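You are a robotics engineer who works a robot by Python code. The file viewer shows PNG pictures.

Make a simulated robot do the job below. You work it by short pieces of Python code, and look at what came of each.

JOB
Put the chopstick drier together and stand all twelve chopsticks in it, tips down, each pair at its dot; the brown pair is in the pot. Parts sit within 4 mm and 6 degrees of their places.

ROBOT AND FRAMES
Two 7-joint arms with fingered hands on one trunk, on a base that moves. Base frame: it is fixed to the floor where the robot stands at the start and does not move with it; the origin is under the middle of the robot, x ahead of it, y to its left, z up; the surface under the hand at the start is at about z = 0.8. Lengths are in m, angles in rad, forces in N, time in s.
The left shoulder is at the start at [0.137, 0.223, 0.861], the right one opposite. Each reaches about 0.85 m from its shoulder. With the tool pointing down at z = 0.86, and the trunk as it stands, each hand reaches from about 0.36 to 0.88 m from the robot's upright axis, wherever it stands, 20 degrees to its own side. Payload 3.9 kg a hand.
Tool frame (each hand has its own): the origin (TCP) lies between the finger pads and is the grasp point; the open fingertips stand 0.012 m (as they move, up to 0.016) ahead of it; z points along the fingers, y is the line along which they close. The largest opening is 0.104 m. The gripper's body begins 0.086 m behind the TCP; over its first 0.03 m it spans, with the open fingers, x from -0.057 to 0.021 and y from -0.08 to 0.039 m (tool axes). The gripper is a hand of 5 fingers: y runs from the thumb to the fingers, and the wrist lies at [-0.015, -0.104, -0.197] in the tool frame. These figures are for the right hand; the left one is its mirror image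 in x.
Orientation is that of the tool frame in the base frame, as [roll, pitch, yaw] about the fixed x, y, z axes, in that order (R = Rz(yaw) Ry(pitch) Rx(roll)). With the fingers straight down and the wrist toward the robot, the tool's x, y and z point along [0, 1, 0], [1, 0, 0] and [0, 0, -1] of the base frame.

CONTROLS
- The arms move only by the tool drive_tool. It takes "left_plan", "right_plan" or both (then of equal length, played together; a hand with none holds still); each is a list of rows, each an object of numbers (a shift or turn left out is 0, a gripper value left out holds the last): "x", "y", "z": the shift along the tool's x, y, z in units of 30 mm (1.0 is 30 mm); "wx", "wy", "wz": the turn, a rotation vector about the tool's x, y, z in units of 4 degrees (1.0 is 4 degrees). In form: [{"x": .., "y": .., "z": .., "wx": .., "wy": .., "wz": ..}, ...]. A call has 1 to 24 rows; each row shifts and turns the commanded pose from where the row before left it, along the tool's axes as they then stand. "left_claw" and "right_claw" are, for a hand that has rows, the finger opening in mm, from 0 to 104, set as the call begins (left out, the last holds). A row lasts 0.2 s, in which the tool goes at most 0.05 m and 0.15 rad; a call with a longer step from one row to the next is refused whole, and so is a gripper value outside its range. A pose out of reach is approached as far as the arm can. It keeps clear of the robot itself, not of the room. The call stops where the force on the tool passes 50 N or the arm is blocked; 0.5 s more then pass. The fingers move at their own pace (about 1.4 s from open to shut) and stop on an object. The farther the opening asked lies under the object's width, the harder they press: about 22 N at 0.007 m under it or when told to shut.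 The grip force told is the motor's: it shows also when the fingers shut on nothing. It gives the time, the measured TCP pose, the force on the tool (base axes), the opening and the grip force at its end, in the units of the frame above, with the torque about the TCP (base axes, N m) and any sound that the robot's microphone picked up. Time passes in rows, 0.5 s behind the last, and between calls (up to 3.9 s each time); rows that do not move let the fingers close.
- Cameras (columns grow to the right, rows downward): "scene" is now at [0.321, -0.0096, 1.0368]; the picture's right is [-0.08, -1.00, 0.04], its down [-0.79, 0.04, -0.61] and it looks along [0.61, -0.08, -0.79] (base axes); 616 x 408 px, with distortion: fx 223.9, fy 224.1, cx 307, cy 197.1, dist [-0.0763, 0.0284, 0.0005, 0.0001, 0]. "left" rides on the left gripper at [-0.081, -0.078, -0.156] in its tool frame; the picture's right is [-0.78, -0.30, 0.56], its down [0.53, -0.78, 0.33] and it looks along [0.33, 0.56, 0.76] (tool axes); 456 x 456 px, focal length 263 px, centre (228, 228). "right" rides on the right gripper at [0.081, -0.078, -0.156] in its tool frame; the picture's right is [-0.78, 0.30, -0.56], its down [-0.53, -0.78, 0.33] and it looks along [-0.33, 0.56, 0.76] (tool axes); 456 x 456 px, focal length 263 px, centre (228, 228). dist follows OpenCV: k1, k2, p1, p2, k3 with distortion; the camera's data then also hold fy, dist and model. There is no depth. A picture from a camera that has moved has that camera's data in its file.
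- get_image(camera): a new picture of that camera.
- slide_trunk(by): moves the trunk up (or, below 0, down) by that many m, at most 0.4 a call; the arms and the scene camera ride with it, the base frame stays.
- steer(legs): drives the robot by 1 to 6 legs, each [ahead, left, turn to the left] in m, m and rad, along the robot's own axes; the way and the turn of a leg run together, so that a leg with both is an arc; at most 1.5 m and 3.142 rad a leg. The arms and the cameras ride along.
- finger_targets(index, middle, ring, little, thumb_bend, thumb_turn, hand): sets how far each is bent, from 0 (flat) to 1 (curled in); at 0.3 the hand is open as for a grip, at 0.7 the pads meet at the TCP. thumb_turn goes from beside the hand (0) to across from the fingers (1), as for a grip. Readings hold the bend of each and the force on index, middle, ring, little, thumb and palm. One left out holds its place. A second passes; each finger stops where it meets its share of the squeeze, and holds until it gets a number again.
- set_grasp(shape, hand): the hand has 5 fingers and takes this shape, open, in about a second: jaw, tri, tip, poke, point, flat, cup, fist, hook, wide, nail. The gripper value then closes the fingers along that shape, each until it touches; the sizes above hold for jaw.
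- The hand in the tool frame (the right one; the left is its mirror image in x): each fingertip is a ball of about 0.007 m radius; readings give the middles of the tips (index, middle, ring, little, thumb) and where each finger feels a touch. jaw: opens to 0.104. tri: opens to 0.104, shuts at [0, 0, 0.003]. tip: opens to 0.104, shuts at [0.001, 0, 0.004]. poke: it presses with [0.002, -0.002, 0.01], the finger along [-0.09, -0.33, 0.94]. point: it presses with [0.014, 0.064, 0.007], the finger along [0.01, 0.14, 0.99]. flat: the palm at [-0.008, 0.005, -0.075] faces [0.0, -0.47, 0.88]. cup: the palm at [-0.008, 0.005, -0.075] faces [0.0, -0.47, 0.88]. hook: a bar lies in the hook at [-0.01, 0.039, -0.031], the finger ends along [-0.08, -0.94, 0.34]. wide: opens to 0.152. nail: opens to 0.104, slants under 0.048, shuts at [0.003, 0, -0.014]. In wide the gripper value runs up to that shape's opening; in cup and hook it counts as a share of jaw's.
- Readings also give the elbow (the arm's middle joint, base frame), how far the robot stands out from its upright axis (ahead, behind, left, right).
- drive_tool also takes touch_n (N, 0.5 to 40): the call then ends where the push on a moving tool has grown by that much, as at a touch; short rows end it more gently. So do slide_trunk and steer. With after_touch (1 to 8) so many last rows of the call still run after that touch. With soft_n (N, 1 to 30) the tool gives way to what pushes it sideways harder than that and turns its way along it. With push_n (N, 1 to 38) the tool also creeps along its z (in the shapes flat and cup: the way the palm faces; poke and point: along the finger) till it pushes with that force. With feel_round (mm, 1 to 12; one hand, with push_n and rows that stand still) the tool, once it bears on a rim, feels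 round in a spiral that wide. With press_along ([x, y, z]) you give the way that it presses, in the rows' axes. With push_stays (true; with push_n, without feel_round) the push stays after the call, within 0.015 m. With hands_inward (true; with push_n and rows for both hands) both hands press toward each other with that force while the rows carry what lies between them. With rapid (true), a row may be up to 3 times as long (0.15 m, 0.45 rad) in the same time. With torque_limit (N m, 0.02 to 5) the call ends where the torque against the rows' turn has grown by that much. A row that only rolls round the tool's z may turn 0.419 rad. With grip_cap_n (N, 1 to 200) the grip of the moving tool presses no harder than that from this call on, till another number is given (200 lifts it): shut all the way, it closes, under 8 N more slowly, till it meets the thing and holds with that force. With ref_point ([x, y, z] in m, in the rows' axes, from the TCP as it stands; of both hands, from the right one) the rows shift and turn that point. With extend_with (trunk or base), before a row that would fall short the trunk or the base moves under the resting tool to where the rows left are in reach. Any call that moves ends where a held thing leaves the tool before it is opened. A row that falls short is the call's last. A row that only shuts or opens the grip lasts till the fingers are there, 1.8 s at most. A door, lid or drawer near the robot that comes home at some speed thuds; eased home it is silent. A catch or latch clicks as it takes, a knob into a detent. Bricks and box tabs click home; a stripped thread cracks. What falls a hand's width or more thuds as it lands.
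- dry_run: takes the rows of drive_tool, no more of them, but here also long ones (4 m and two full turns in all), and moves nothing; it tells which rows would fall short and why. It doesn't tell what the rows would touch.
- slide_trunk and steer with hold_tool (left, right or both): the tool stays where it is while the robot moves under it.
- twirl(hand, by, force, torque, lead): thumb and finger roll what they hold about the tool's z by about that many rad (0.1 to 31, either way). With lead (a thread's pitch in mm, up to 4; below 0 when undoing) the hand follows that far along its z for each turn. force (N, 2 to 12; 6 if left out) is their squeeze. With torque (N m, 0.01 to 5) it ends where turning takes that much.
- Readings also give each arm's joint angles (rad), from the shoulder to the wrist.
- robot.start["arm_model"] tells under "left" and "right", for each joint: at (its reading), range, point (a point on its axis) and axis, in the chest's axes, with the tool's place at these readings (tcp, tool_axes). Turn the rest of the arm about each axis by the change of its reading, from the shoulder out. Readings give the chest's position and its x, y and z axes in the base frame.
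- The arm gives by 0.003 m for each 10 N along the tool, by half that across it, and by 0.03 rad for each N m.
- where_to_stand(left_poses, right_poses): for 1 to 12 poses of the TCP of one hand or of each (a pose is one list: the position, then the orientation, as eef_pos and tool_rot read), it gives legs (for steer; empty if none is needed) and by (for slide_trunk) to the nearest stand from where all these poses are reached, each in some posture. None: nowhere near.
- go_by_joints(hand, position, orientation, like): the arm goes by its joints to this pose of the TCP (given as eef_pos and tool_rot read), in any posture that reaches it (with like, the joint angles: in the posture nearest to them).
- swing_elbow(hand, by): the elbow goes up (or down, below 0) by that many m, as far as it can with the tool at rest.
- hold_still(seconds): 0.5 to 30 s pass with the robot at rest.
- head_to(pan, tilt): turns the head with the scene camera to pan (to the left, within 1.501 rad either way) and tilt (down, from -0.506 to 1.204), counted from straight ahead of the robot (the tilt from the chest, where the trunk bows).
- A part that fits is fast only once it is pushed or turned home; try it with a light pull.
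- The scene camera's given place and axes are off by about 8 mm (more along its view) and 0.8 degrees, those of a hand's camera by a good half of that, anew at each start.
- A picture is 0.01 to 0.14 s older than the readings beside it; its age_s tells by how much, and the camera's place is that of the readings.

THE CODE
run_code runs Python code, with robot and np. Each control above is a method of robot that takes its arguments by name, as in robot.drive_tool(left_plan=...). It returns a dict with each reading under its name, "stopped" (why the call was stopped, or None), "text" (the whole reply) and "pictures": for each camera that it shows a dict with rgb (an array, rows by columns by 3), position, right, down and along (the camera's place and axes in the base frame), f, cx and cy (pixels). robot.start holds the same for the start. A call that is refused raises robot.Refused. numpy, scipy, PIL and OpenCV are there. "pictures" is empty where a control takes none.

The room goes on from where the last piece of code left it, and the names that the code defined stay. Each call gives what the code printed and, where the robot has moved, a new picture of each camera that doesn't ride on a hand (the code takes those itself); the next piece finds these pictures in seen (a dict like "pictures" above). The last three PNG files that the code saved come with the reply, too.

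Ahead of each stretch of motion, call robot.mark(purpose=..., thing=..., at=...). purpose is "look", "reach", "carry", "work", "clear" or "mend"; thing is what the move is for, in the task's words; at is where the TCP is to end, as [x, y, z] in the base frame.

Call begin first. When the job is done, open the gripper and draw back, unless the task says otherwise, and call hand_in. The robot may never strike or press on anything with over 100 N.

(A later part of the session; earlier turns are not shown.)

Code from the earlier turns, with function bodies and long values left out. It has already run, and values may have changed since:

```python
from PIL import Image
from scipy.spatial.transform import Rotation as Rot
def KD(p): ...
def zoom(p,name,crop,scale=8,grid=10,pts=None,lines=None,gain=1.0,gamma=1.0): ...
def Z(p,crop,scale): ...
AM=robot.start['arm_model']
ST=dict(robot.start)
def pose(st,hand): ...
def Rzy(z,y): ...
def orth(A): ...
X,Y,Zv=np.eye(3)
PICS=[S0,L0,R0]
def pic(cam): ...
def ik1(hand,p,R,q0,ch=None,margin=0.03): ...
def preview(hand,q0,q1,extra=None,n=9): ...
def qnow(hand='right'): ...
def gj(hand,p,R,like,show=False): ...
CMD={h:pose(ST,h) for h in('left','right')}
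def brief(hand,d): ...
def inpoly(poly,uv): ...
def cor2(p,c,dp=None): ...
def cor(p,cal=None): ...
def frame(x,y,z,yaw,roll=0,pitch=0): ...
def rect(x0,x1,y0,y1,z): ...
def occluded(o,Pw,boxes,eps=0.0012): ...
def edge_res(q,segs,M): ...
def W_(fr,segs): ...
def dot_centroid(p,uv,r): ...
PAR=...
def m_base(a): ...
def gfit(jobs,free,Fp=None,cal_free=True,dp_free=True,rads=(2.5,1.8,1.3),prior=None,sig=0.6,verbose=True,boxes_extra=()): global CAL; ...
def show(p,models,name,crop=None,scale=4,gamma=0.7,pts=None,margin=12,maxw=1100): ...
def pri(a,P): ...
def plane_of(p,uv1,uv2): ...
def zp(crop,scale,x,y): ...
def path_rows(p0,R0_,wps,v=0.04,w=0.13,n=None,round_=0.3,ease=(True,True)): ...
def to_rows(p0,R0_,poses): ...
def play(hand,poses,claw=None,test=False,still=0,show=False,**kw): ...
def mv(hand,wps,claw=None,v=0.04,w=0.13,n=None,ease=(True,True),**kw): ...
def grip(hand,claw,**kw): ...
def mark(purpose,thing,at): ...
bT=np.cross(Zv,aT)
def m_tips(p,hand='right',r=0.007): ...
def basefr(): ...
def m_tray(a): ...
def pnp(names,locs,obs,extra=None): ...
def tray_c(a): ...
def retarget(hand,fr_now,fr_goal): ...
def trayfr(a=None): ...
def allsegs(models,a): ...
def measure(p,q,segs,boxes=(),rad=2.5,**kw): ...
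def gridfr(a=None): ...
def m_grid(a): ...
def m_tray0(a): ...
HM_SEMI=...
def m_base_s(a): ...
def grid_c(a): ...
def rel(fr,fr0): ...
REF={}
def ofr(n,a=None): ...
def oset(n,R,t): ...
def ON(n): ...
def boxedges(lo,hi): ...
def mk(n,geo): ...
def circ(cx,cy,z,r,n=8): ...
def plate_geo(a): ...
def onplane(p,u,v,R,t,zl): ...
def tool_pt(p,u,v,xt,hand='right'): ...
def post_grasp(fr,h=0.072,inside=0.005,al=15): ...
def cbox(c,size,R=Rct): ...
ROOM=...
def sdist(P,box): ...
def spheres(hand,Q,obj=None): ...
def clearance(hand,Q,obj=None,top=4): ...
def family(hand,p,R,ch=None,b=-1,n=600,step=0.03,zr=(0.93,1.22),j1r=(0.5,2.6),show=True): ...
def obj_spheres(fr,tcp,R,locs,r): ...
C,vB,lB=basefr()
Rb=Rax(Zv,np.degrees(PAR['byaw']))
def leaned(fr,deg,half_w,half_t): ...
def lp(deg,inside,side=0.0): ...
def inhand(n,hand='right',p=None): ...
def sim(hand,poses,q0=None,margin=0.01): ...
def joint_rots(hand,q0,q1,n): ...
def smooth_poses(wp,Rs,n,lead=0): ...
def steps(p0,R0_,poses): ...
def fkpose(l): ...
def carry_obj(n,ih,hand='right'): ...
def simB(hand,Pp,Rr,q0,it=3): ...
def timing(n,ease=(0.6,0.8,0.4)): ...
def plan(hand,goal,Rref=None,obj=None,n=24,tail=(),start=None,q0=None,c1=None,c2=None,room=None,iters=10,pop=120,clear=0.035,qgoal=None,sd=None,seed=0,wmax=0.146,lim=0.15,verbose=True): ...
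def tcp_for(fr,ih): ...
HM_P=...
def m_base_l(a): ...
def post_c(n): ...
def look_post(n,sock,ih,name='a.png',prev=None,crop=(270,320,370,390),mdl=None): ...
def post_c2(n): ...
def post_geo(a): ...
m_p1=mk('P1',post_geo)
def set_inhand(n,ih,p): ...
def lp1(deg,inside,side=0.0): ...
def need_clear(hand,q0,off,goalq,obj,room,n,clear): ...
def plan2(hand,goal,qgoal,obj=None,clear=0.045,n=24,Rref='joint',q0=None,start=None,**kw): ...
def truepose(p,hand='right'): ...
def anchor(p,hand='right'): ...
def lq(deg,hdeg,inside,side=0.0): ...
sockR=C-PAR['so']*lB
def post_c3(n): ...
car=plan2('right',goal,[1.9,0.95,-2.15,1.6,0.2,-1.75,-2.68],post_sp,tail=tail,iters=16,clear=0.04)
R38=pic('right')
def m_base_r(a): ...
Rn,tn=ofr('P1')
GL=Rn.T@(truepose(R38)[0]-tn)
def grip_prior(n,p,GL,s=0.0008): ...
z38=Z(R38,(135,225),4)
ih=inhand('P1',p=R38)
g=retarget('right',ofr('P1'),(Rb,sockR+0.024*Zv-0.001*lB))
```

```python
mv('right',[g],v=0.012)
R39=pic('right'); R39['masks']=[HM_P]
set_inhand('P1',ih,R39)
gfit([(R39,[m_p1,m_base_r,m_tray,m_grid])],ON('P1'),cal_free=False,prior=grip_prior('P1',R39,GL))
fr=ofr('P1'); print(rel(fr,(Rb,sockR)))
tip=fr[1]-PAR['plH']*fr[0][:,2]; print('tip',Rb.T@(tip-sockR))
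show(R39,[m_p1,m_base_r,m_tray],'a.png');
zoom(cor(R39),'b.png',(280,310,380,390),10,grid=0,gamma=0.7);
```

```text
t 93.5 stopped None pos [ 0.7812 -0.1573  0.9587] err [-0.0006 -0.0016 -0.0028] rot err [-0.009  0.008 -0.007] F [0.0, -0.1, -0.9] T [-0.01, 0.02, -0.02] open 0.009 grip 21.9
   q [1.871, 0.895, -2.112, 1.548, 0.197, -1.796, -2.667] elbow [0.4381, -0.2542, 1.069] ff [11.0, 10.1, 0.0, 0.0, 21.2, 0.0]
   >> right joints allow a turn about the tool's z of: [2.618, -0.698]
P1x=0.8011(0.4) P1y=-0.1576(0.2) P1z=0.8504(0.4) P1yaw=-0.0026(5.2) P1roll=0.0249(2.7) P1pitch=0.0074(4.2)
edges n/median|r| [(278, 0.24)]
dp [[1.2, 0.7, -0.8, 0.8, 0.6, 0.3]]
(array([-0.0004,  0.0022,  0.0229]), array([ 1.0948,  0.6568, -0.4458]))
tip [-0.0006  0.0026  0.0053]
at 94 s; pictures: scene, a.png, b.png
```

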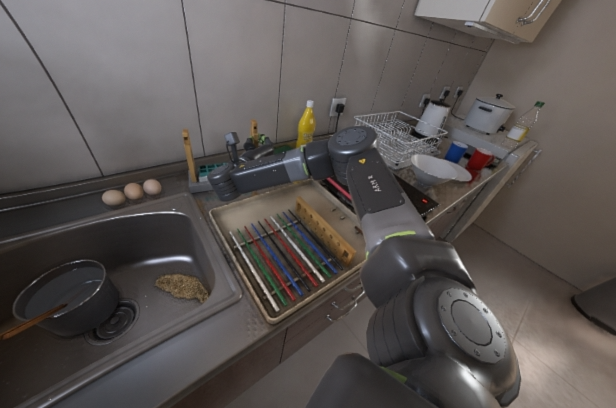

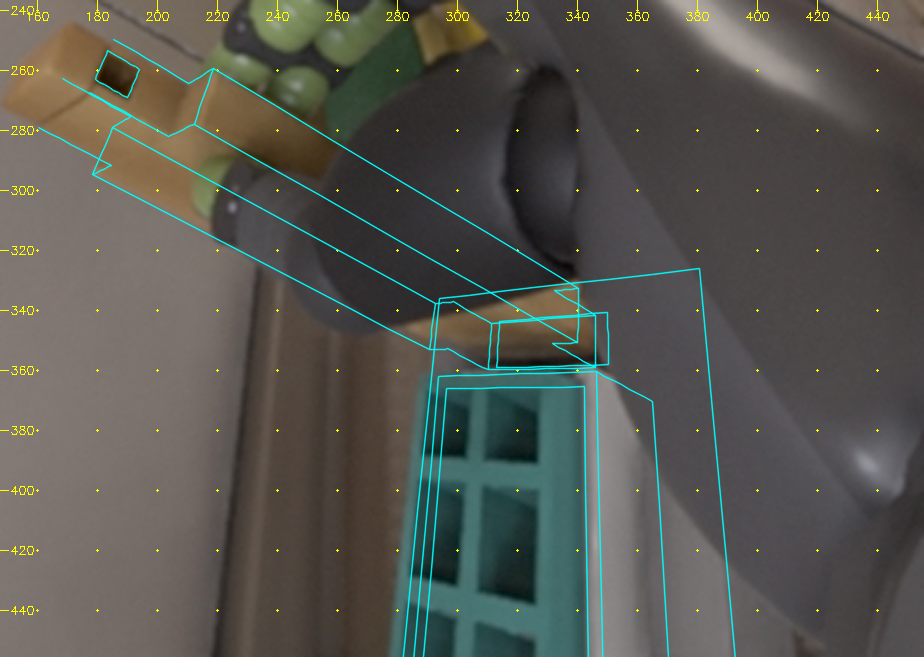

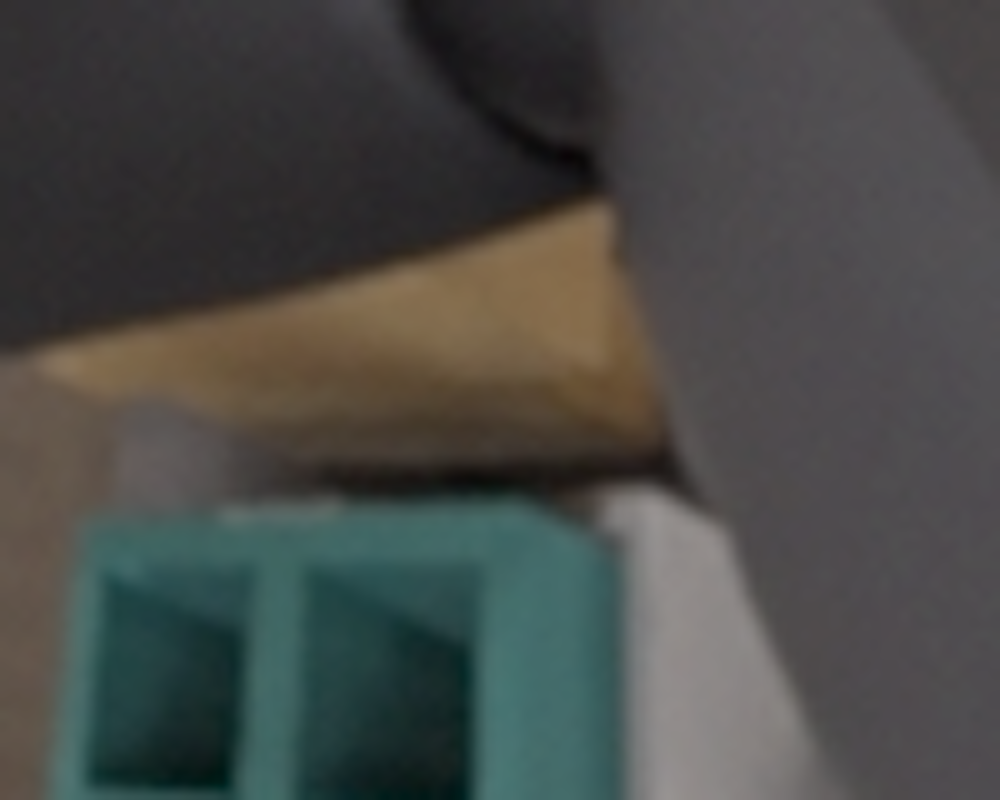

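```python
R39['dp']=np.zeros(6)
gfit([(R39,[m_base_r,m_grid])],[],cal_free=False,rads=(3,2,1.3))
set_inhand('P1',ih,R39)
fr=ofr('P1'); print(rel(fr,(Rb,sockR)))
tip=fr[1]-PAR['plH']*fr[0][:,2]; print('tip',Rb.T@(tip-sockR))
show(R39,[m_p1,m_base_r,m_grid],'a.png',(270,310,400,430),8);
zoom(cor(R38),'b.png',(280,310,380,390),10,grid=0,gamma=0.7);
d=np.abs(R39['rgb'].astype(int)-R38['rgb'].astype(int)).sum(2); Image.fromarray(np.clip(d*2,0,255).astype(np.uint8)[230:400,150:400]).resize((1000,680)).save('c.png')
```

```text
edges n/median|r| [(186, 0.2)]
dp [[1.2, 0.9, -0.7, -0.1, 1.0, 0.2]]
(array([0.0006, 0.0014, 0.0217]), array([-0.2977,  0.1734, -0.2823]))
tip [0.0006 0.0013 0.0041]
at 94 s; pictures: a.png, b.png, c.png
```

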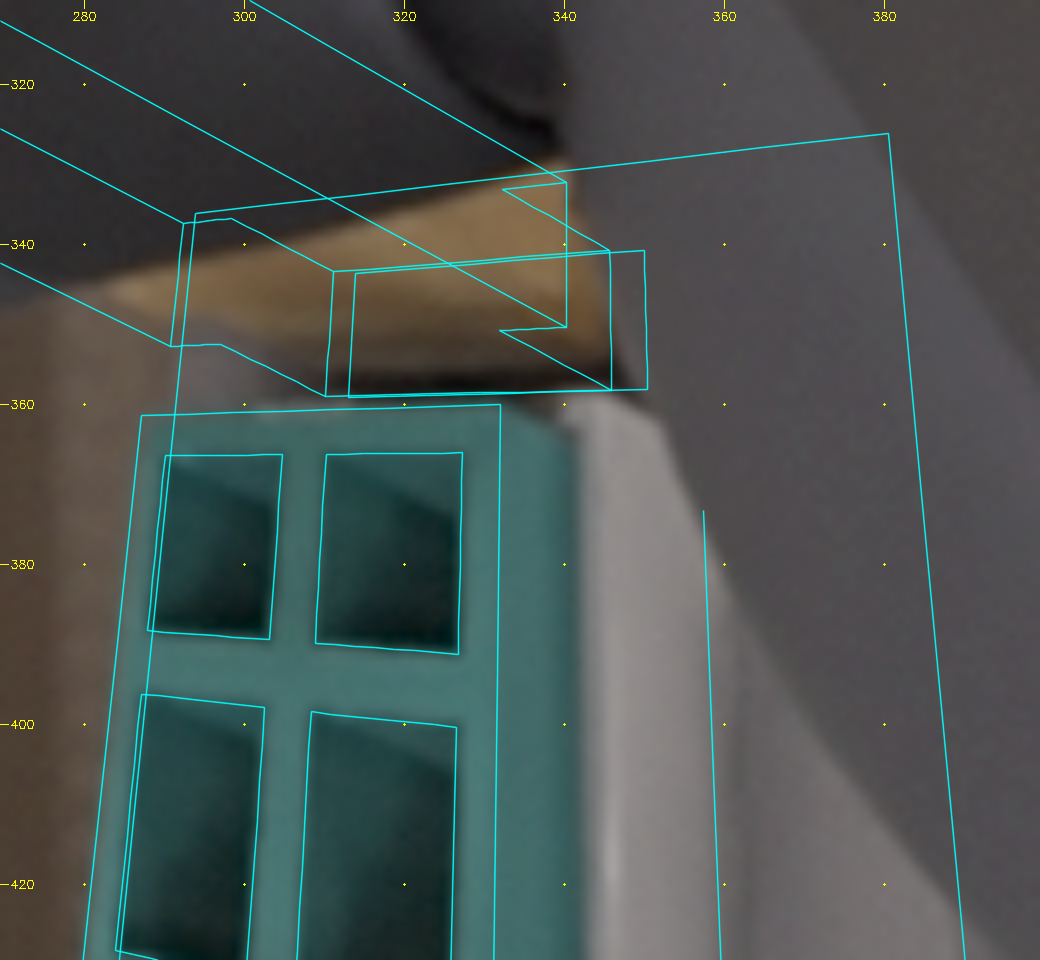

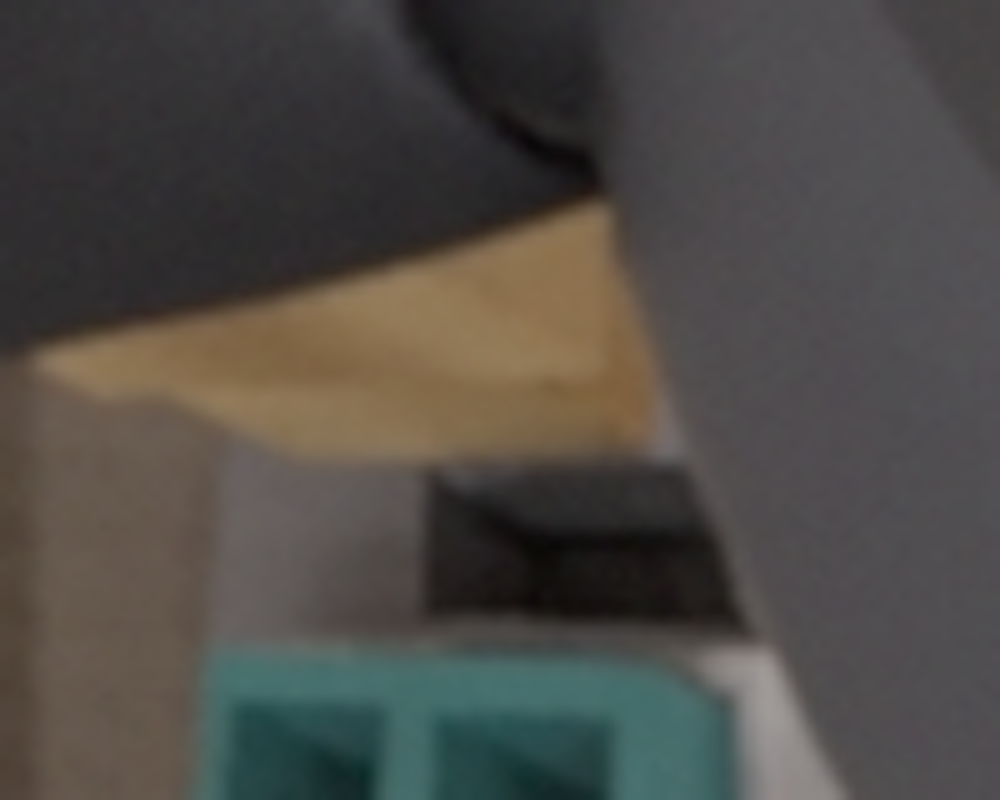

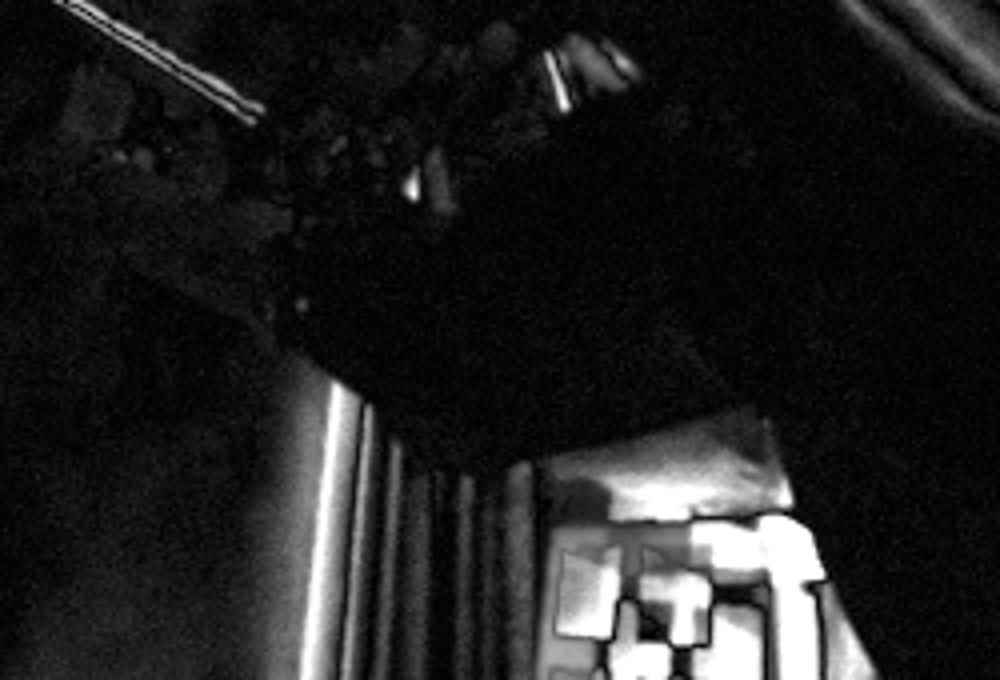

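```python
oset('P1',Rb@Rot.from_rotvec(np.radians([-0.8169,2.5335,-0.1702])).as_matrix(),sockR+Rb@np.array([-0.0106,-0.0029,0.0537]))
gfit([(R38,[m_p1,m_base_r,m_grid])],ON('P1'),cal_free=False,prior=grip_prior('P1',R38,GL),rads=(1.5,1.3))
ih=inhand('P1',p=R38); print(ih)
set_inhand('P1',ih,R39)
fr=ofr('P1'); print(rel(fr,(Rb,sockR)))
tip=fr[1]-PAR['plH']*fr[0][:,2]; print('tip',Rb.T@(tip-sockR))
show(R39,[m_p1,m_base_r,m_grid],'a.png',(270,310,400,430),8);
```

```text
P1x=0.7902(0.5) P1y=-0.1619(0.2) P1z=0.8814(0.4) P1yaw=0.0007(4.6) P1roll=0.0001(2.6) P1pitch=0.0005(4.2)
edges n/median|r| [(260, 0.26)]
dp [[-0.4, -0.3, 0.6, 2.4, 1.7, -0.5]]
(array([[-0.0274, -0.0232,  0.9994],
       [-0.0523, -0.9983, -0.0246],
       [ 0.9983, -0.053 ,  0.0261]]), array([-0.109 ,  0.0014,  0.0172]))
(array([0.0006, 0.0014, 0.0217]), array([-0.3064,  0.1938, -0.2239]))
tip [0.0006 0.0013 0.0041]
at 94 s; pictures: a.png
```

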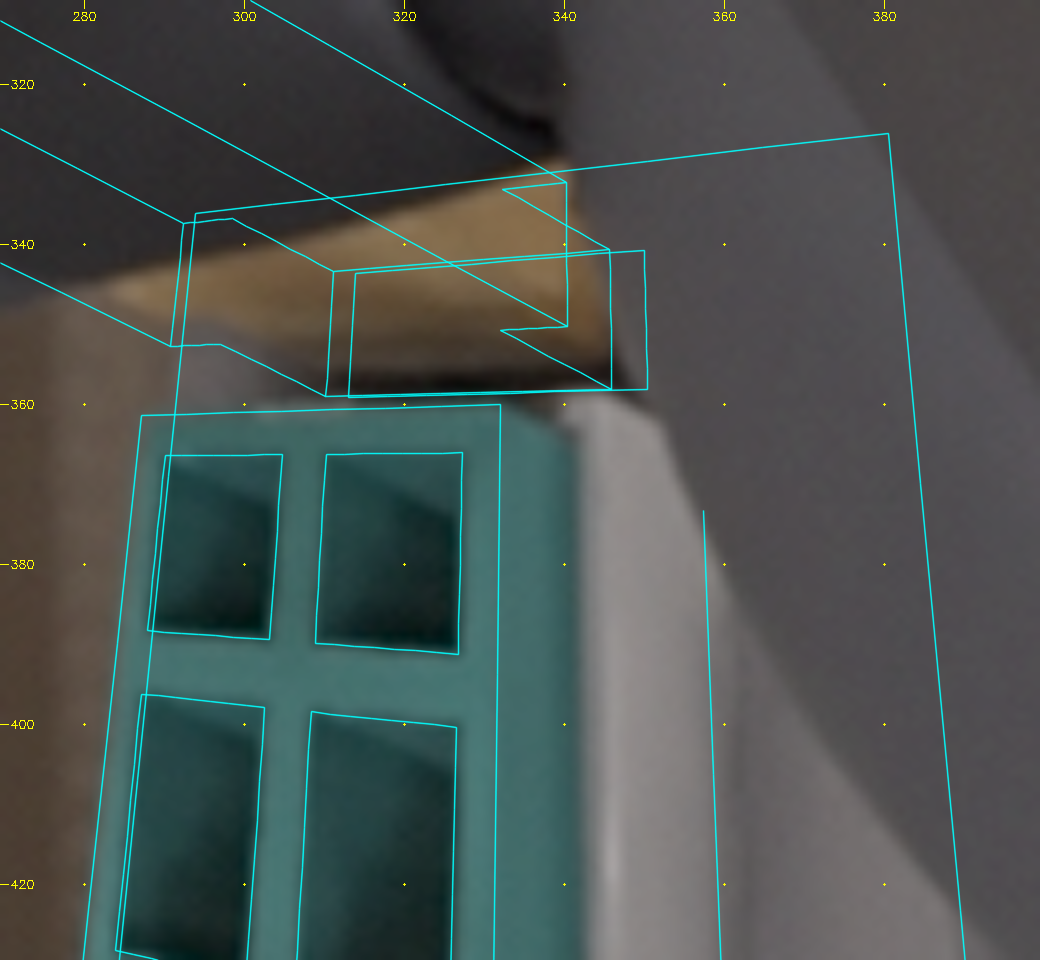

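```python
for p in PICS[-14:]:
    if p['cam']!='right': continue
    pos,R=pose(p['st'],'right')
    Rc=np.array([p['right'],p['down'],p['along']]).T
    print((R.T@(np.array(p['position'])-pos)*1e3).round(1), np.degrees(Rot.from_matrix(R.T@Rc).as_rotvec()).round(2), p.get('age_s'))
d=robot.get_image(camera='right'); print(d.keys()); print(d['text'])
```

```text
[  81.2  -76.5 -155.2] [-38.45  38.52 143.71] 0.029
[  81.6  -78.7 -155.6] [-38.48  38.56 143.69] 0.028
[  80.   -77.  -157.7] [-38.51  38.34 143.57] 0.024
[  81.4  -79.3 -155.5] [-38.82  38.63 143.55] 0.038
[  83.   -77.6 -155.7] [-38.72  38.56 143.62] 0.054
[  81.2  -78.5 -156.6] [-38.51  38.61 143.58] 0.035
[  80.9  -77.2 -158.6] [-38.69  38.28 143.62] 0.05
[  82.3  -75.7 -156.4] [-38.52  38.46 143.6 ] 0.048
[  80.1  -78.5 -155.9] [-38.53  38.6  143.61] 0.044
[  82.1  -75.9 -156.6] [-38.56  38.41 143.59] 0.044
dict_keys(['stopped', 'text', 'taken', 'pictures'])
taken
at 94 s; pictures: none, as the robot has not moved
```

```python
T_=[];Q_=[]
for p in PICS:
    if p['cam']!='right': continue
    pos,R=pose(p['st'],'right'); Rc=np.array([p['right'],p['down'],p['along']]).T
    T_.append(R.T@(np.array(p['position'])-pos)); Q_.append(Rot.from_matrix(R.T@Rc).as_rotvec())
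T_=np.array(T_);Q_=np.array(Q_); print(len(T_),np.median(T_,0),np.median(Q_,0),T_.std(0))
MNT_t=np.array([0.081,-0.078,-0.156]); MNT_R=Rot.from_rotvec(np.median(Q_,0)).as_matrix(); print(MNT_R.T.round(3))
def truepose(p,hand='right'):
    Rc=np.array([p['right'],p['down'],p['along']]).T; U,_,Vt=np.linalg.svd(Rc); Rc=U@Vt; c=np.array(p['position'],float)
    if 'dp' in p:
        c=c+p['dp'][:3]; Rc=Rot.from_rotvec(p['dp'][3:]).as_matrix()@Rc
    R=Rc@MNT_R.T; return c-R@MNT_t,R
def inhand(n,hand='right',p=None):
    pos,R=truepose(p) if p else pose(ST,hand); Ro,to=ofr(n); return R.T@Ro,R.T@(to-pos)
def set_inhand(n,ih,p):
    pos,R=truepose(p); oset(n,R@ih[0],pos+R@ih[1])
oset('P1',Rb@Rot.from_rotvec(np.radians([-0.8169,2.5335,-0.1702])).as_matrix(),sockR+Rb@np.array([-0.0106,-0.0029,0.0537]))
gfit([(R38,[m_p1,m_base_r,m_grid])],ON('P1'),cal_free=False,prior=grip_prior('P1',R38,GL,0.0015),rads=(1.5,1.3))
ih=inhand('P1',p=R38); print(ih)
set_inhand('P1',ih,R39)
fr=ofr('P1'); print(rel(fr,(Rb,sockR)))
tip=fr[1]-PAR['plH']*fr[0][:,2]; print('tip',Rb.T@(tip-sockR))
show(R39,[m_p1,m_base_r,m_grid],'a.png',(270,310,400,430),8);
```

```text
40 [ 0.0812 -0.0777 -0.1561] [-0.673   0.6723  2.5065] [0.001 0.001 0.001]
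[[-0.776  0.296 -0.556]
 [-0.535 -0.777  0.333]
 [-0.333  0.556  0.761]]
P1x=0.7911(0.5) P1y=-0.1620(0.2) P1z=0.8806(0.5) P1yaw=-0.0051(4.9) P1roll=-0.0009(2.9) P1pitch=-0.0002(4.6)
edges n/median|r| [(263, 0.27)]
dp [[0.2, -0.3, -0.2, 1.5, 1.6, -0.3]]
(array([[-0.0273, -0.0229,  0.9994],
       [-0.0473, -0.9986, -0.0242],
       [ 0.9985, -0.0479,  0.0261]]), array([-0.1084,  0.0017,  0.0174]))
(array([-0.0001, -0.0007,  0.0234]), array([-0.303 ,  0.2265, -0.4387]))
tip [-0.0001 -0.0008  0.0058]
at 94 s; pictures: a.png
```

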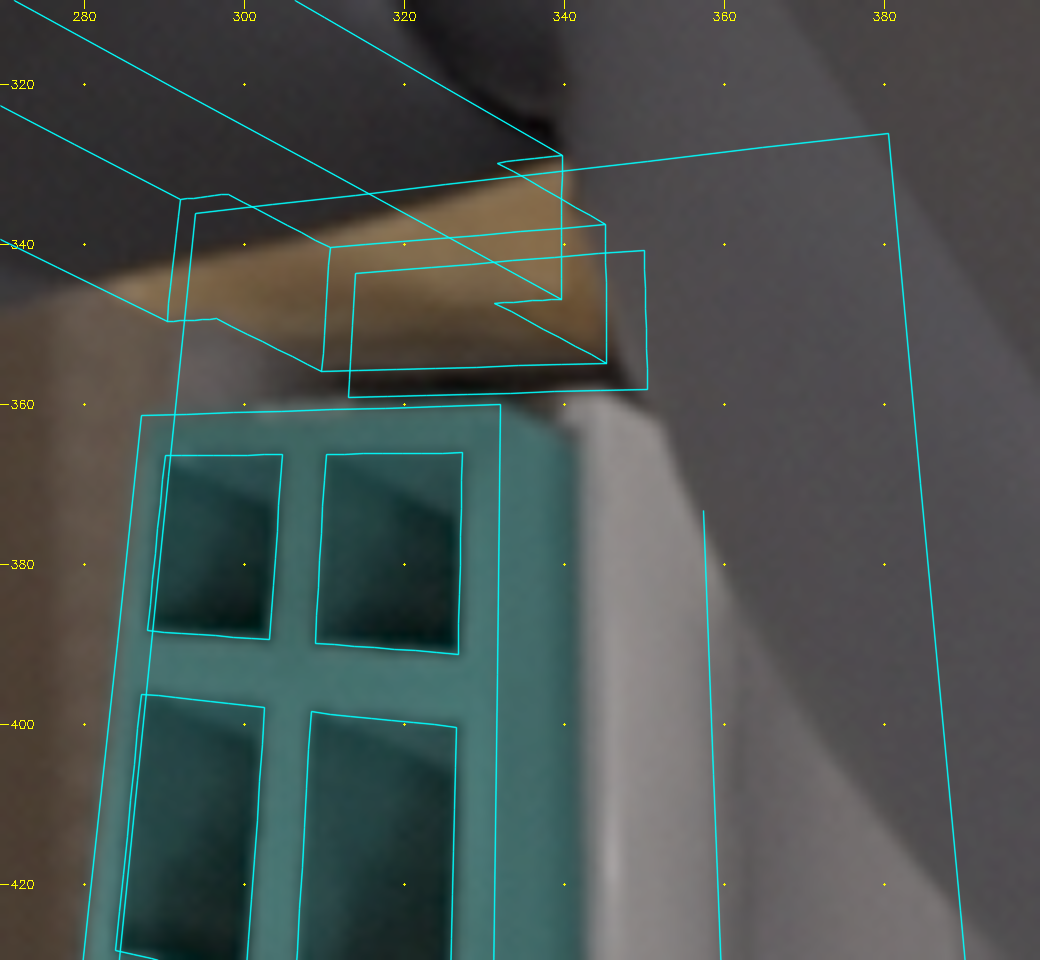

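```python
fr=ofr('P1')
g1=retarget('right',fr,(Rb,sockR+0.019*Zv)); g2=retarget('right',fr,(Rb,sockR-0.002*Zv))
mark('carry','second post',g2[0])
ps=path_rows(*CMD['right'],[g1],n=2)+path_rows(*g1,[g2],n=7,ease=(False,True))
play('right',ps,touch_n=2.5)
R40=pic('right'); R40['masks']=[HM_P]
gfit([(R40,[m_base_r,m_grid])],[],cal_free=False,rads=(3,2,1.3))
set_inhand('P1',ih,R40)
fr=ofr('P1'); print(rel(fr,(Rb,sockR)))
tip=fr[1]-PAR['plH']*fr[0][:,2]; print('tip',Rb.T@(tip-sockR))
show(R40,[m_p1,m_base_r,m_grid],'a.png',(160,230,400,430),4);
show(R40,[m_p1,m_base_r,m_grid],'b.png',(270,300,400,400),8);
```

```text
t 95.9 stopped stopped in row 9 (right hand): the force on the tool changed by as much as was asked; the commanded pose now lies on the row's line, as far along as the tool got pos [ 0.7814 -0.1578  0.9373] err [ 0.     -0.0021  0.0012] rot err [-0.009  0.003 -0.005] F [0.0, -0.2, 0.2] T [0.0, 0.05, -0.01] open 0.0087 grip 21.6
   q [1.82, 0.887, -2.114, 1.525, 0.18, -1.782, -2.618] elbow [0.4396, -0.2535, 1.0567] ff [10.7, 9.4, 0.1, 0.0, 20.1, 0.0]
   >> right joints allow a turn about the tool's z of: [2.618, -0.698]
   >> stopped in row 9 (right hand): the force on the tool changed by as much as was asked; the commanded pose now lies on the row's line, as far along as the tool got

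edges n/median|r| [(186, 0.17)]
dp [[0.6, 1.5, -1.3, 0.7, 1.5, 1.2]]
(array([ 0.0019, -0.0009,  0.0014]), array([-0.0438, -0.1889,  0.0028]))
tip [ 0.0019 -0.001  -0.0162]
at 96 s; pictures: scene, a.png, b.png
```

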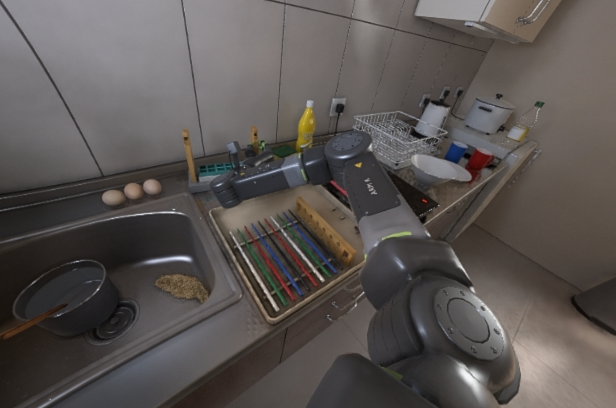

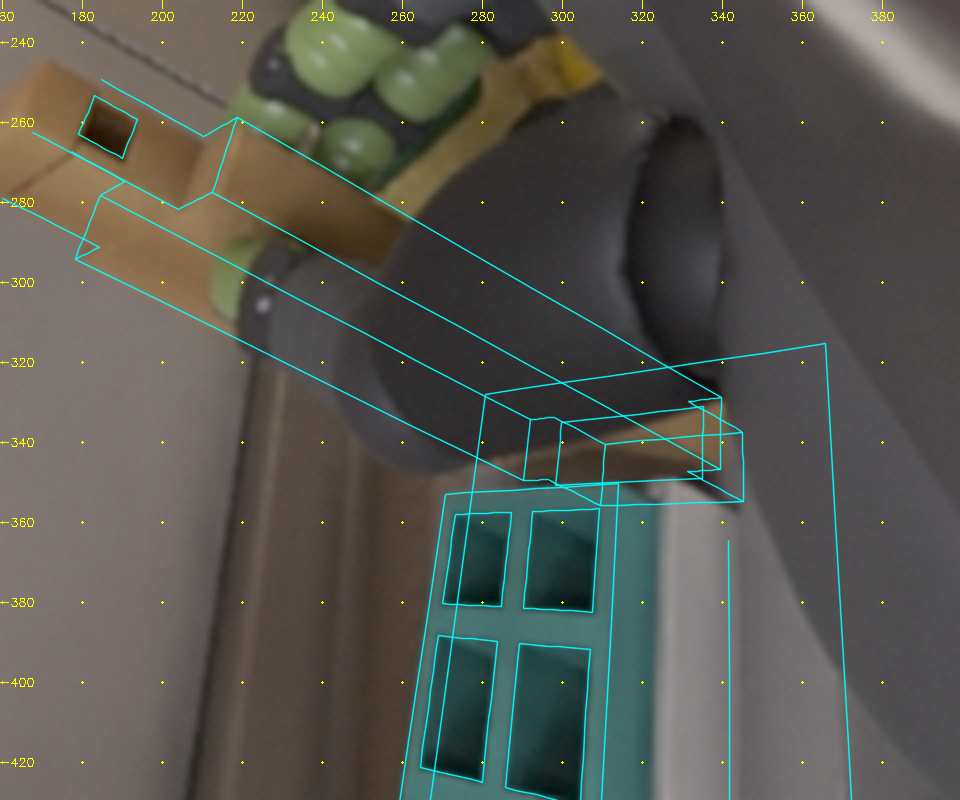

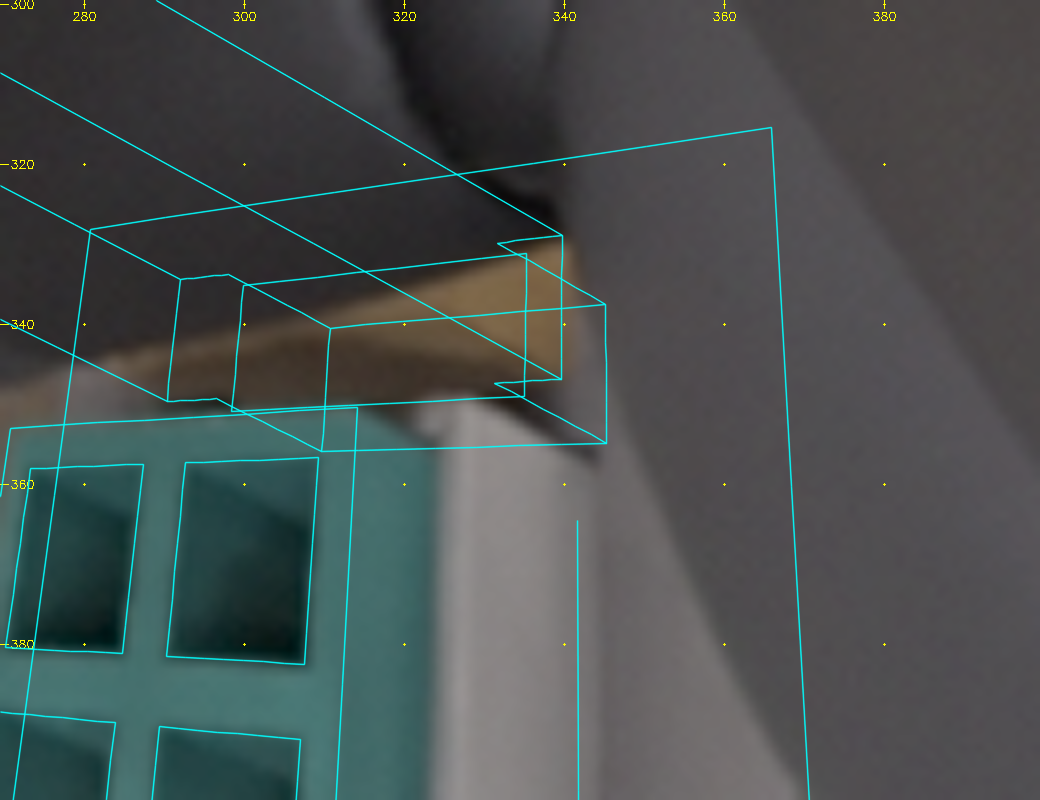

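```python
oset('P1',Rb,sockR)
print(ROOM.keys()); print(ROOM['postL'])
frK=ofr('K'); print(frK)
print(qnow('right'))
pK=frK[1]+0.009*Zv
for nm,y in (('y=+bT',bT),('y=-bT',-bT)):
    for b in(-1,1):
        print(nm,b); family('right',pK,Rzy(-Zv,y),b=b,step=0.05,zr=(0.9,1.4),j1r=(-3,3))
pPl=np.array([PAR['bx'],PAR['by'],0.958])-0.009*vB
for b in(-1,1):
    print('place',b); family('right',pPl,Rzy(vB,-Zv),b=b,step=0.05,zr=(0.9,1.4))
print(AM['right']['range'])
S=pic('scene'); zoom(cor(S),'a.png',(200,160,400,330),6,grid=0,gamma=0.8);
```

```text
dict_keys(['counter', 'wall', 'cooker', 'bottle', 'rack', 'bowl', 'parts', 'spout', 'arc', 'drier', 'postL'])
(array([[ 0.9968,  0.0805,  0.    ],
       [-0.0805,  0.9968,  0.    ],
       [ 0.    ,  0.    ,  1.    ]]), array([0.8172, 0.0379, 0.9055]), array([0.0275, 0.0075, 0.0785]))
(array([[ 0.    ,  0.9896,  0.1439],
       [ 0.    ,  0.1439, -0.9896],
       [-1.    ,  0.    ,  0.    ]]), array([ 0.4683, -0.2382,  0.8327]))
[ 1.82   0.887 -2.114  1.525  0.18  -1.782 -2.618]
y=+bT -1
       [-0.12  1.05  0.77  1.82  1.81 -1.88 -1.15] [ 0.23 -0.4   0.9 ]
       [ 2.7   1.96 -2.25  1.82  1.94 -1.69 -1.21] [ 0.22 -0.42  0.95]
       [ 2.24  1.87 -1.97  1.82  2.08 -1.51 -1.29] [ 0.21 -0.44  1.01]
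       [ 1.66  1.84 -1.55  1.82  2.21 -1.37 -1.39] [ 0.21 -0.44  1.06]
       [ 1.05  1.88 -1.11  1.82  2.38 -1.23 -1.52] [ 0.22 -0.44  1.11]
       [ 0.61  1.99 -0.85  1.82  2.59 -1.1  -1.69] [ 0.23 -0.42  1.16]
       [-0.15  2.44 -0.78  1.82 -2.81 -1.02 -2.46] [ 0.31 -0.29  1.27]
y=+bT 1
       [-0.13  1.06  0.77  1.82 -1.32  1.87  1.99] [ 0.23 -0.4   0.9 ]
       [-0.47  1.19  0.91  1.82 -1.19  1.67  1.93] [ 0.22 -0.43  0.96]
       [-0.91  1.28  1.18  1.82 -1.06  1.51  1.85] [ 0.21 -0.44  1.01]
       [ 1.61  1.84 -1.51  1.82 -0.92  1.35  1.74] [ 0.21 -0.44  1.06]
       [ 1.04  1.88 -1.1   1.82 -0.76  1.22  1.62] [ 0.22 -0.43  1.11]
       [ 0.59  1.99 -0.85  1.82 -0.54  1.1   1.44] [ 0.23 -0.42  1.16]
       [ 0.2   2.18 -0.74  1.82 -0.17  0.99  1.12] [ 0.26 -0.37  1.23]
       [-0.22  2.49 -0.8   1.82  0.43  1.05  0.6 ] [ 0.33 -0.27  1.28]
y=-bT -1
       [-0.12  1.7   0.18  2.29  1.25 -1.96  2.56] [ 0.3  -0.4   1.09]
       [-0.05  1.89  0.    2.29  1.34 -1.76  2.62] [ 0.31 -0.39  1.15]
       [-0.07  2.11 -0.1   2.29  1.43 -1.52  2.66] [ 0.31 -0.35  1.21]
       [-0.16  2.47 -0.23  2.29  1.57 -1.13  2.69] [ 0.32 -0.27  1.28]
y=-bT 1
       [-0.13  1.7   0.19  2.29 -1.89  1.96 -0.58] [ 0.3  -0.4   1.09]
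       [-0.05  1.88  0.01  2.29 -1.8   1.77 -0.53] [ 0.31 -0.39  1.14]
       [-0.07  2.09 -0.09  2.29 -1.72  1.55 -0.48] [ 0.31 -0.36  1.2 ]
       [-0.12  2.31 -0.17  2.29 -1.63  1.31 -0.46] [ 0.31 -0.31  1.25]
place -1
       [ 1.07  0.65 -0.42  1.57  0.25 -1.51 -2.43] [ 0.42 -0.21  0.9 ]
       [ 1.24  0.84 -0.77  1.57  0.45 -1.43 -2.21] [ 0.43 -0.25  0.95]
       [ 1.51  0.95 -1.2   1.57  0.61 -1.32 -2.02] [ 0.43 -0.27  1.01]
       [ 1.87  0.97 -1.71  1.57  0.76 -1.18 -1.84] [ 0.43 -0.28  1.07]
       [ 2.16  0.91 -2.16  1.57  0.88 -1.03 -1.68] [ 0.43 -0.26  1.13]
       [ 2.36  0.78 -2.51  1.57  0.98 -0.87 -1.54] [ 0.42 -0.24  1.18]
place 1
       [ 1.12  0.73 -0.54  1.57 -2.81  1.48  0.8 ] [ 0.42 -0.22  0.92]
       [ 1.39  0.91 -1.01  1.57 -2.59  1.37  1.05] [ 0.43 -0.26  0.99]
       [ 1.66  0.97 -1.41  1.57 -2.46  1.26  1.2 ] [ 0.43 -0.28  1.04]
       [ 2.02  0.95 -1.94  1.57 -2.32  1.11  1.38] [ 0.43 -0.27  1.1 ]
       [ 2.28  0.84 -2.36  1.57 -2.21  0.94  1.54] [ 0.42 -0.25  1.16]
[[-1.15192, 2.96706], [-0.40143, 2.56563], [-2.56563, 2.56563], [0.03491, 2.51327], [-2.86234, 2.86234], [-2.00713, 2.00713], [-3.00197, 3.00197]]
at 96 s; pictures: a.png
```

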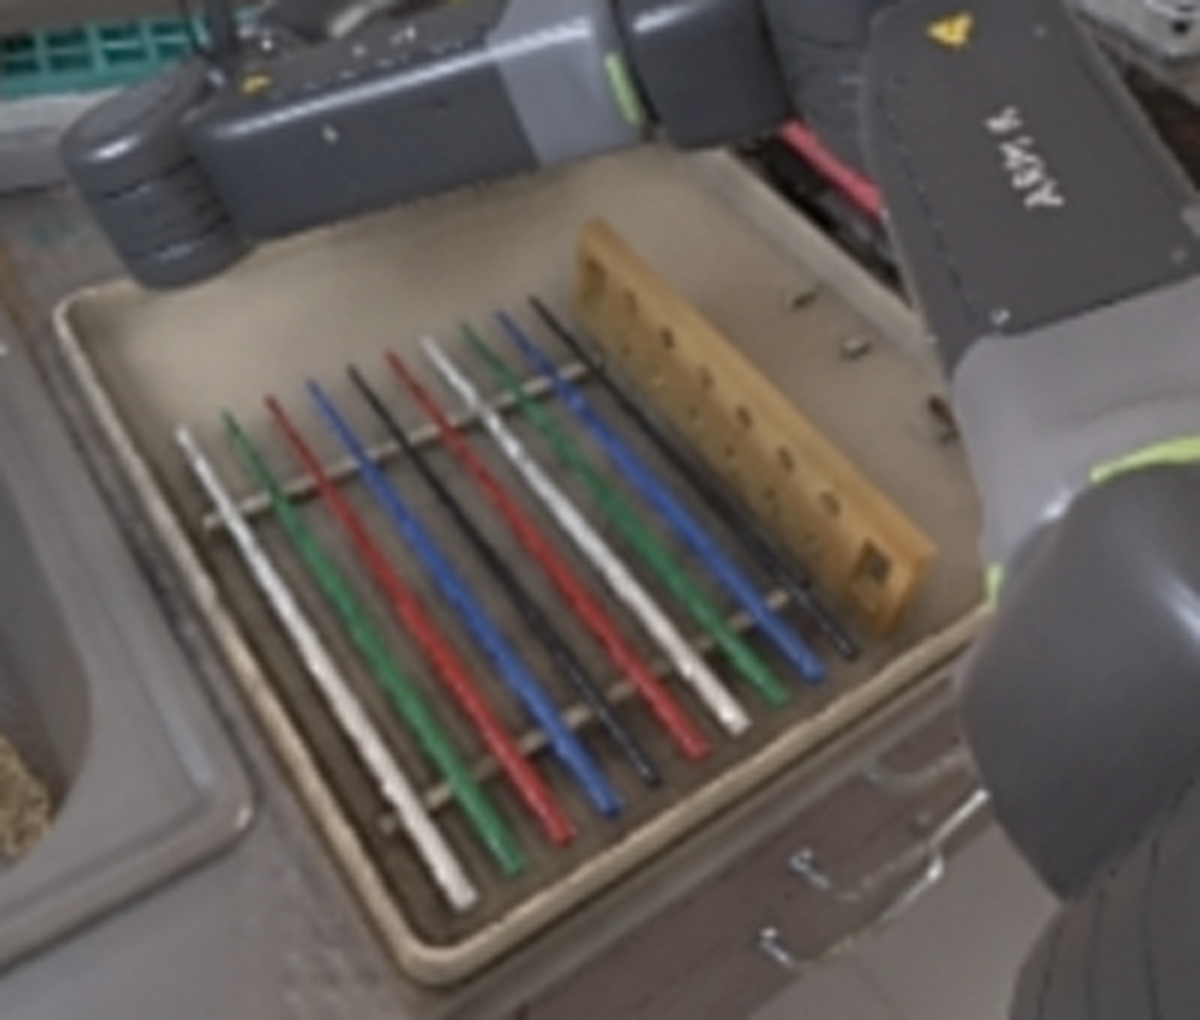

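```python
p,R=CMD['right']
out=p-0.05*R[:,2]+0.015*Zv
mark('clear','second post',out)
grip('right',28)
mv('right',[(out,R)],v=0.025)
ROOM['postR']=(ROOM['postL'][0],sockR+np.array([0,0,0.078]),ROOM['postL'][2])
R41=pic('right'); R41['masks']=[HM_SEMI]
gfit([(R41,[m_p1,m_base_r,m_grid])],ON('P1'),cal_free=False)
print(rel(ofr('P1'),(Rb,sockR)))
show(R41,[m_p1,m_base_r,m_grid],'a.png');
print(ROOM['parts'],ROOM['drier'])
```

```text
t 97.4 stopped None pos [ 0.7814 -0.1579  0.9371] err [ 0.     -0.0001 -0.0002] rot err [0. 0. 0.] F [0.1, -0.5, 0.4] T [0.03, 0.04, -0.02] open 0.0287 grip 0.0
   q [1.82, 0.887, -2.114, 1.525, 0.18, -1.784, -2.616] elbow [0.4396, -0.2535, 1.0567] ff [0.0, 0.0, 0.1, 0.0, 0.0, 0.1]
   >> right joints allow a turn about the tool's z of: [2.618, -0.698]
   tips [[0.0082, 0.0209, 0.0033], [-0.0094, 0.0205, 0.0041], [-0.0253, -0.0067, -0.0577], [-0.0372, -0.0069, -0.0626], [-0.0011, -0.0218, 0.0027]]
t 98.8 stopped None pos [ 0.7317 -0.1513  0.9526] err [-0.0001  0.0001  0.0019] rot err [0. 0. 0.] F [0.3, -0.8, 1.0] T [-0.01, 0.01, 0.03] open 0.0288 grip 0.1
   q [1.866, 0.955, -2.112, 1.756, 0.168, -1.944, -2.628] elbow [0.4292, -0.272, 1.0652] ff [0.1, 0.0, 0.0, 0.0, 0.0, 0.0]
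   >> right joints allow a turn about the tool's z of: [2.618, -0.349]
P1x=0.8070(2.4) P1y=-0.1625(1.0) P1z=0.8203(3.3) P1yaw=-0.0375(14.9) P1roll=0.0271(15.8) P1pitch=0.0730(32.8)
edges n/median|r| [(203, 0.16)]
dp [[0.6, 0.6, -0.2, 1.1, 1.2, -0.2]]
(array([ 0.0059, -0.0022, -0.0072]), array([ 1.2932,  4.2699, -2.2046]))
(array([[ 0.9898, -0.1426,  0.    ],
       [ 0.1426,  0.9898,  0.    ],
       [ 0.    ,  0.    ,  1.    ]]), array([ 0.468, -0.238,  0.833]), array([0.1175, 0.007 , 0.028 ])) (array([[ 0.9968,  0.0796,  0.    ],
       [-0.0796,  0.9968,  0.    ],
       [ 0.    ,  0.    ,  1.    ]]), array([ 0.8087, -0.0614,  0.8277]), array([0.0485, 0.1165, 0.028 ]))
at 99 s; pictures: scene, a.png
```

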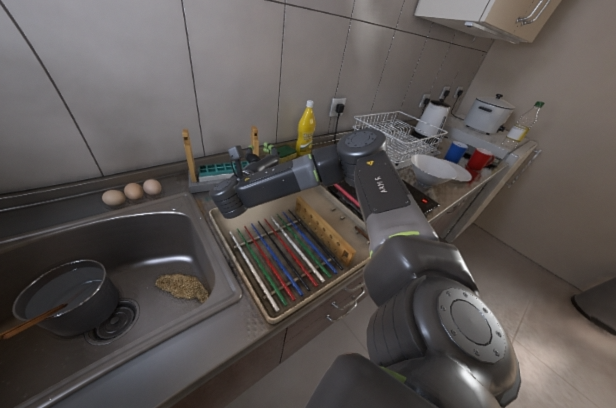

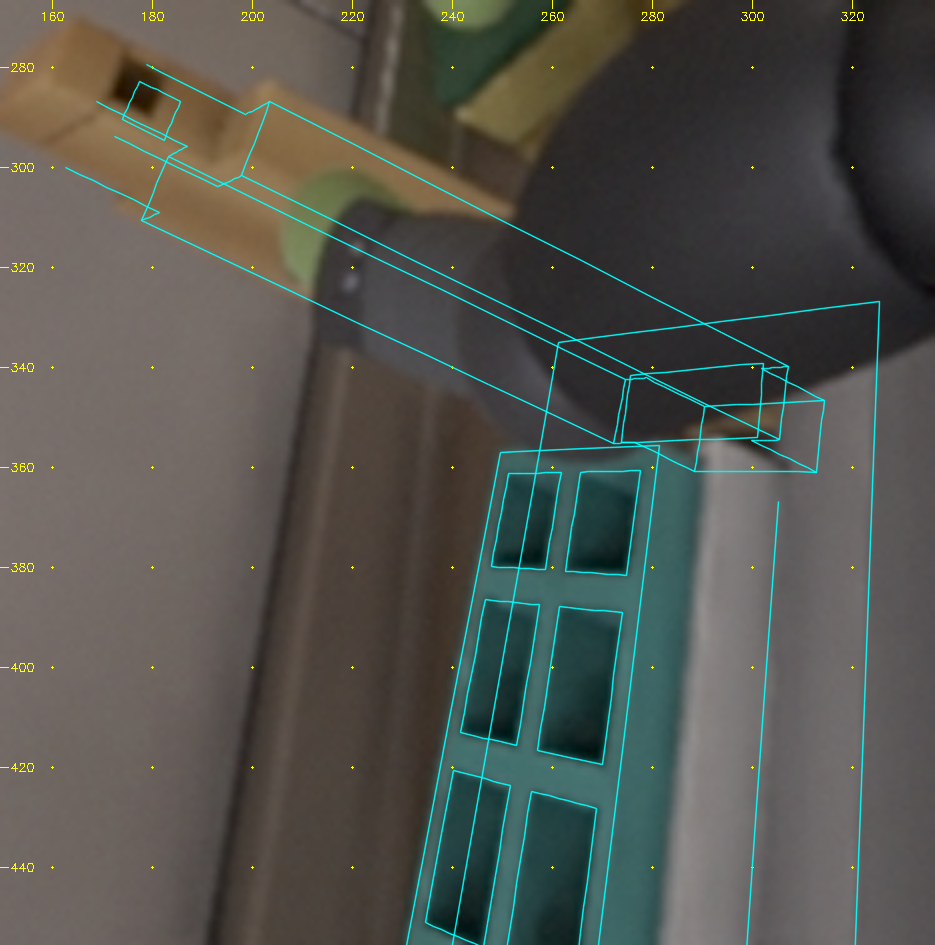

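```python
for r0 in (0,0.015,0.03):
    oset('P1',Rb@Rot.from_rotvec([r0,0,0]).as_matrix(),sockR)
    gfit([(R41,[m_p1,m_base_r,m_grid])],['P1roll','P1pitch'],cal_free=False)
    print(rel(ofr('P1'),(Rb,sockR)))
show(R41,[m_p1,m_base_r,m_grid],'a.png');
frK=ofr('K'); RK=Rzy(-Zv,-frK[0][:,2]); print(RK)
pK=frK[1]+0.009*Zv
preK=pK+0.065*Zv
qg=[1.66,1.84,-1.55,1.82,2.21,-1.37,-1.39]
ps=plan2('right',(preK,RK),qg,tail=[(pK+0.03*Zv,RK),(pK,RK)],clear=0.04)
play('right',ps,test=True)
```

```text
P1roll=0.0189(2.8) P1pitch=0.0138(4.9)
edges n/median|r| [(229, 0.2)]
dp [[0.1, 0.6, 0.3, 0.9, 1.5, 0.2]]
(array([0., 0., 0.]), array([ 1.0167,  0.8764, -0.0075]))
P1roll=0.0139(2.7) P1pitch=0.0389(4.5)
edges n/median|r| [(236, 0.18)]
dp [[0.6, 0.6, -0.2, 0.9, 1.2, -0.1]]
(array([0., 0., 0.]), array([ 1.4759,  2.2882, -0.0327]))
P1roll=0.0047(3.0) P1pitch=0.0088(4.6)
edges n/median|r| [(204, 0.18)]
dp [[0.4, 0.7, 0.0, 1.1, 1.4, -0.3]]
(array([0., 0., 0.]), array([ 1.9461,  0.5238, -0.009 ]))
[[-0.9896 -0.1439 -0.    ]
 [-0.1439  0.9896 -0.    ]
 [ 0.      0.     -1.    ]]
cost 0.97 {'err': 0.0, 'margin': 0.104, 'dp': 0.026, 'dw': 0.145, 'dq': 0.111, 'length': 0.377, 'turn': 3.089, 'clear': 0.025} q end [ 1.84  1.85 -1.67  1.83  2.17 -1.42 -1.35] x [ 0.01 -0.24 -0.05  0.21  0.08  0.06  0.18 -0.04  0.2  -0.07]
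   tcp [[0.73, -0.17, 0.95], [0.73, -0.24, 0.93], [0.71, -0.26, 0.93], [0.67, -0.25, 0.94], [0.61, -0.23, 0.93], [0.53, -0.22, 0.92]] elbow z [1.06 1.06 1.07 1.07 1.07 1.07 1.07 1.05 1.04] [(0.028, 'postR', 'hand0', 0), (0.033, 'parts', 'hand0', 23), (0.057, 'counter', 'hand3', 4)]
24 rows: every row is in reach
at 99 s; pictures: scene, a.png
```

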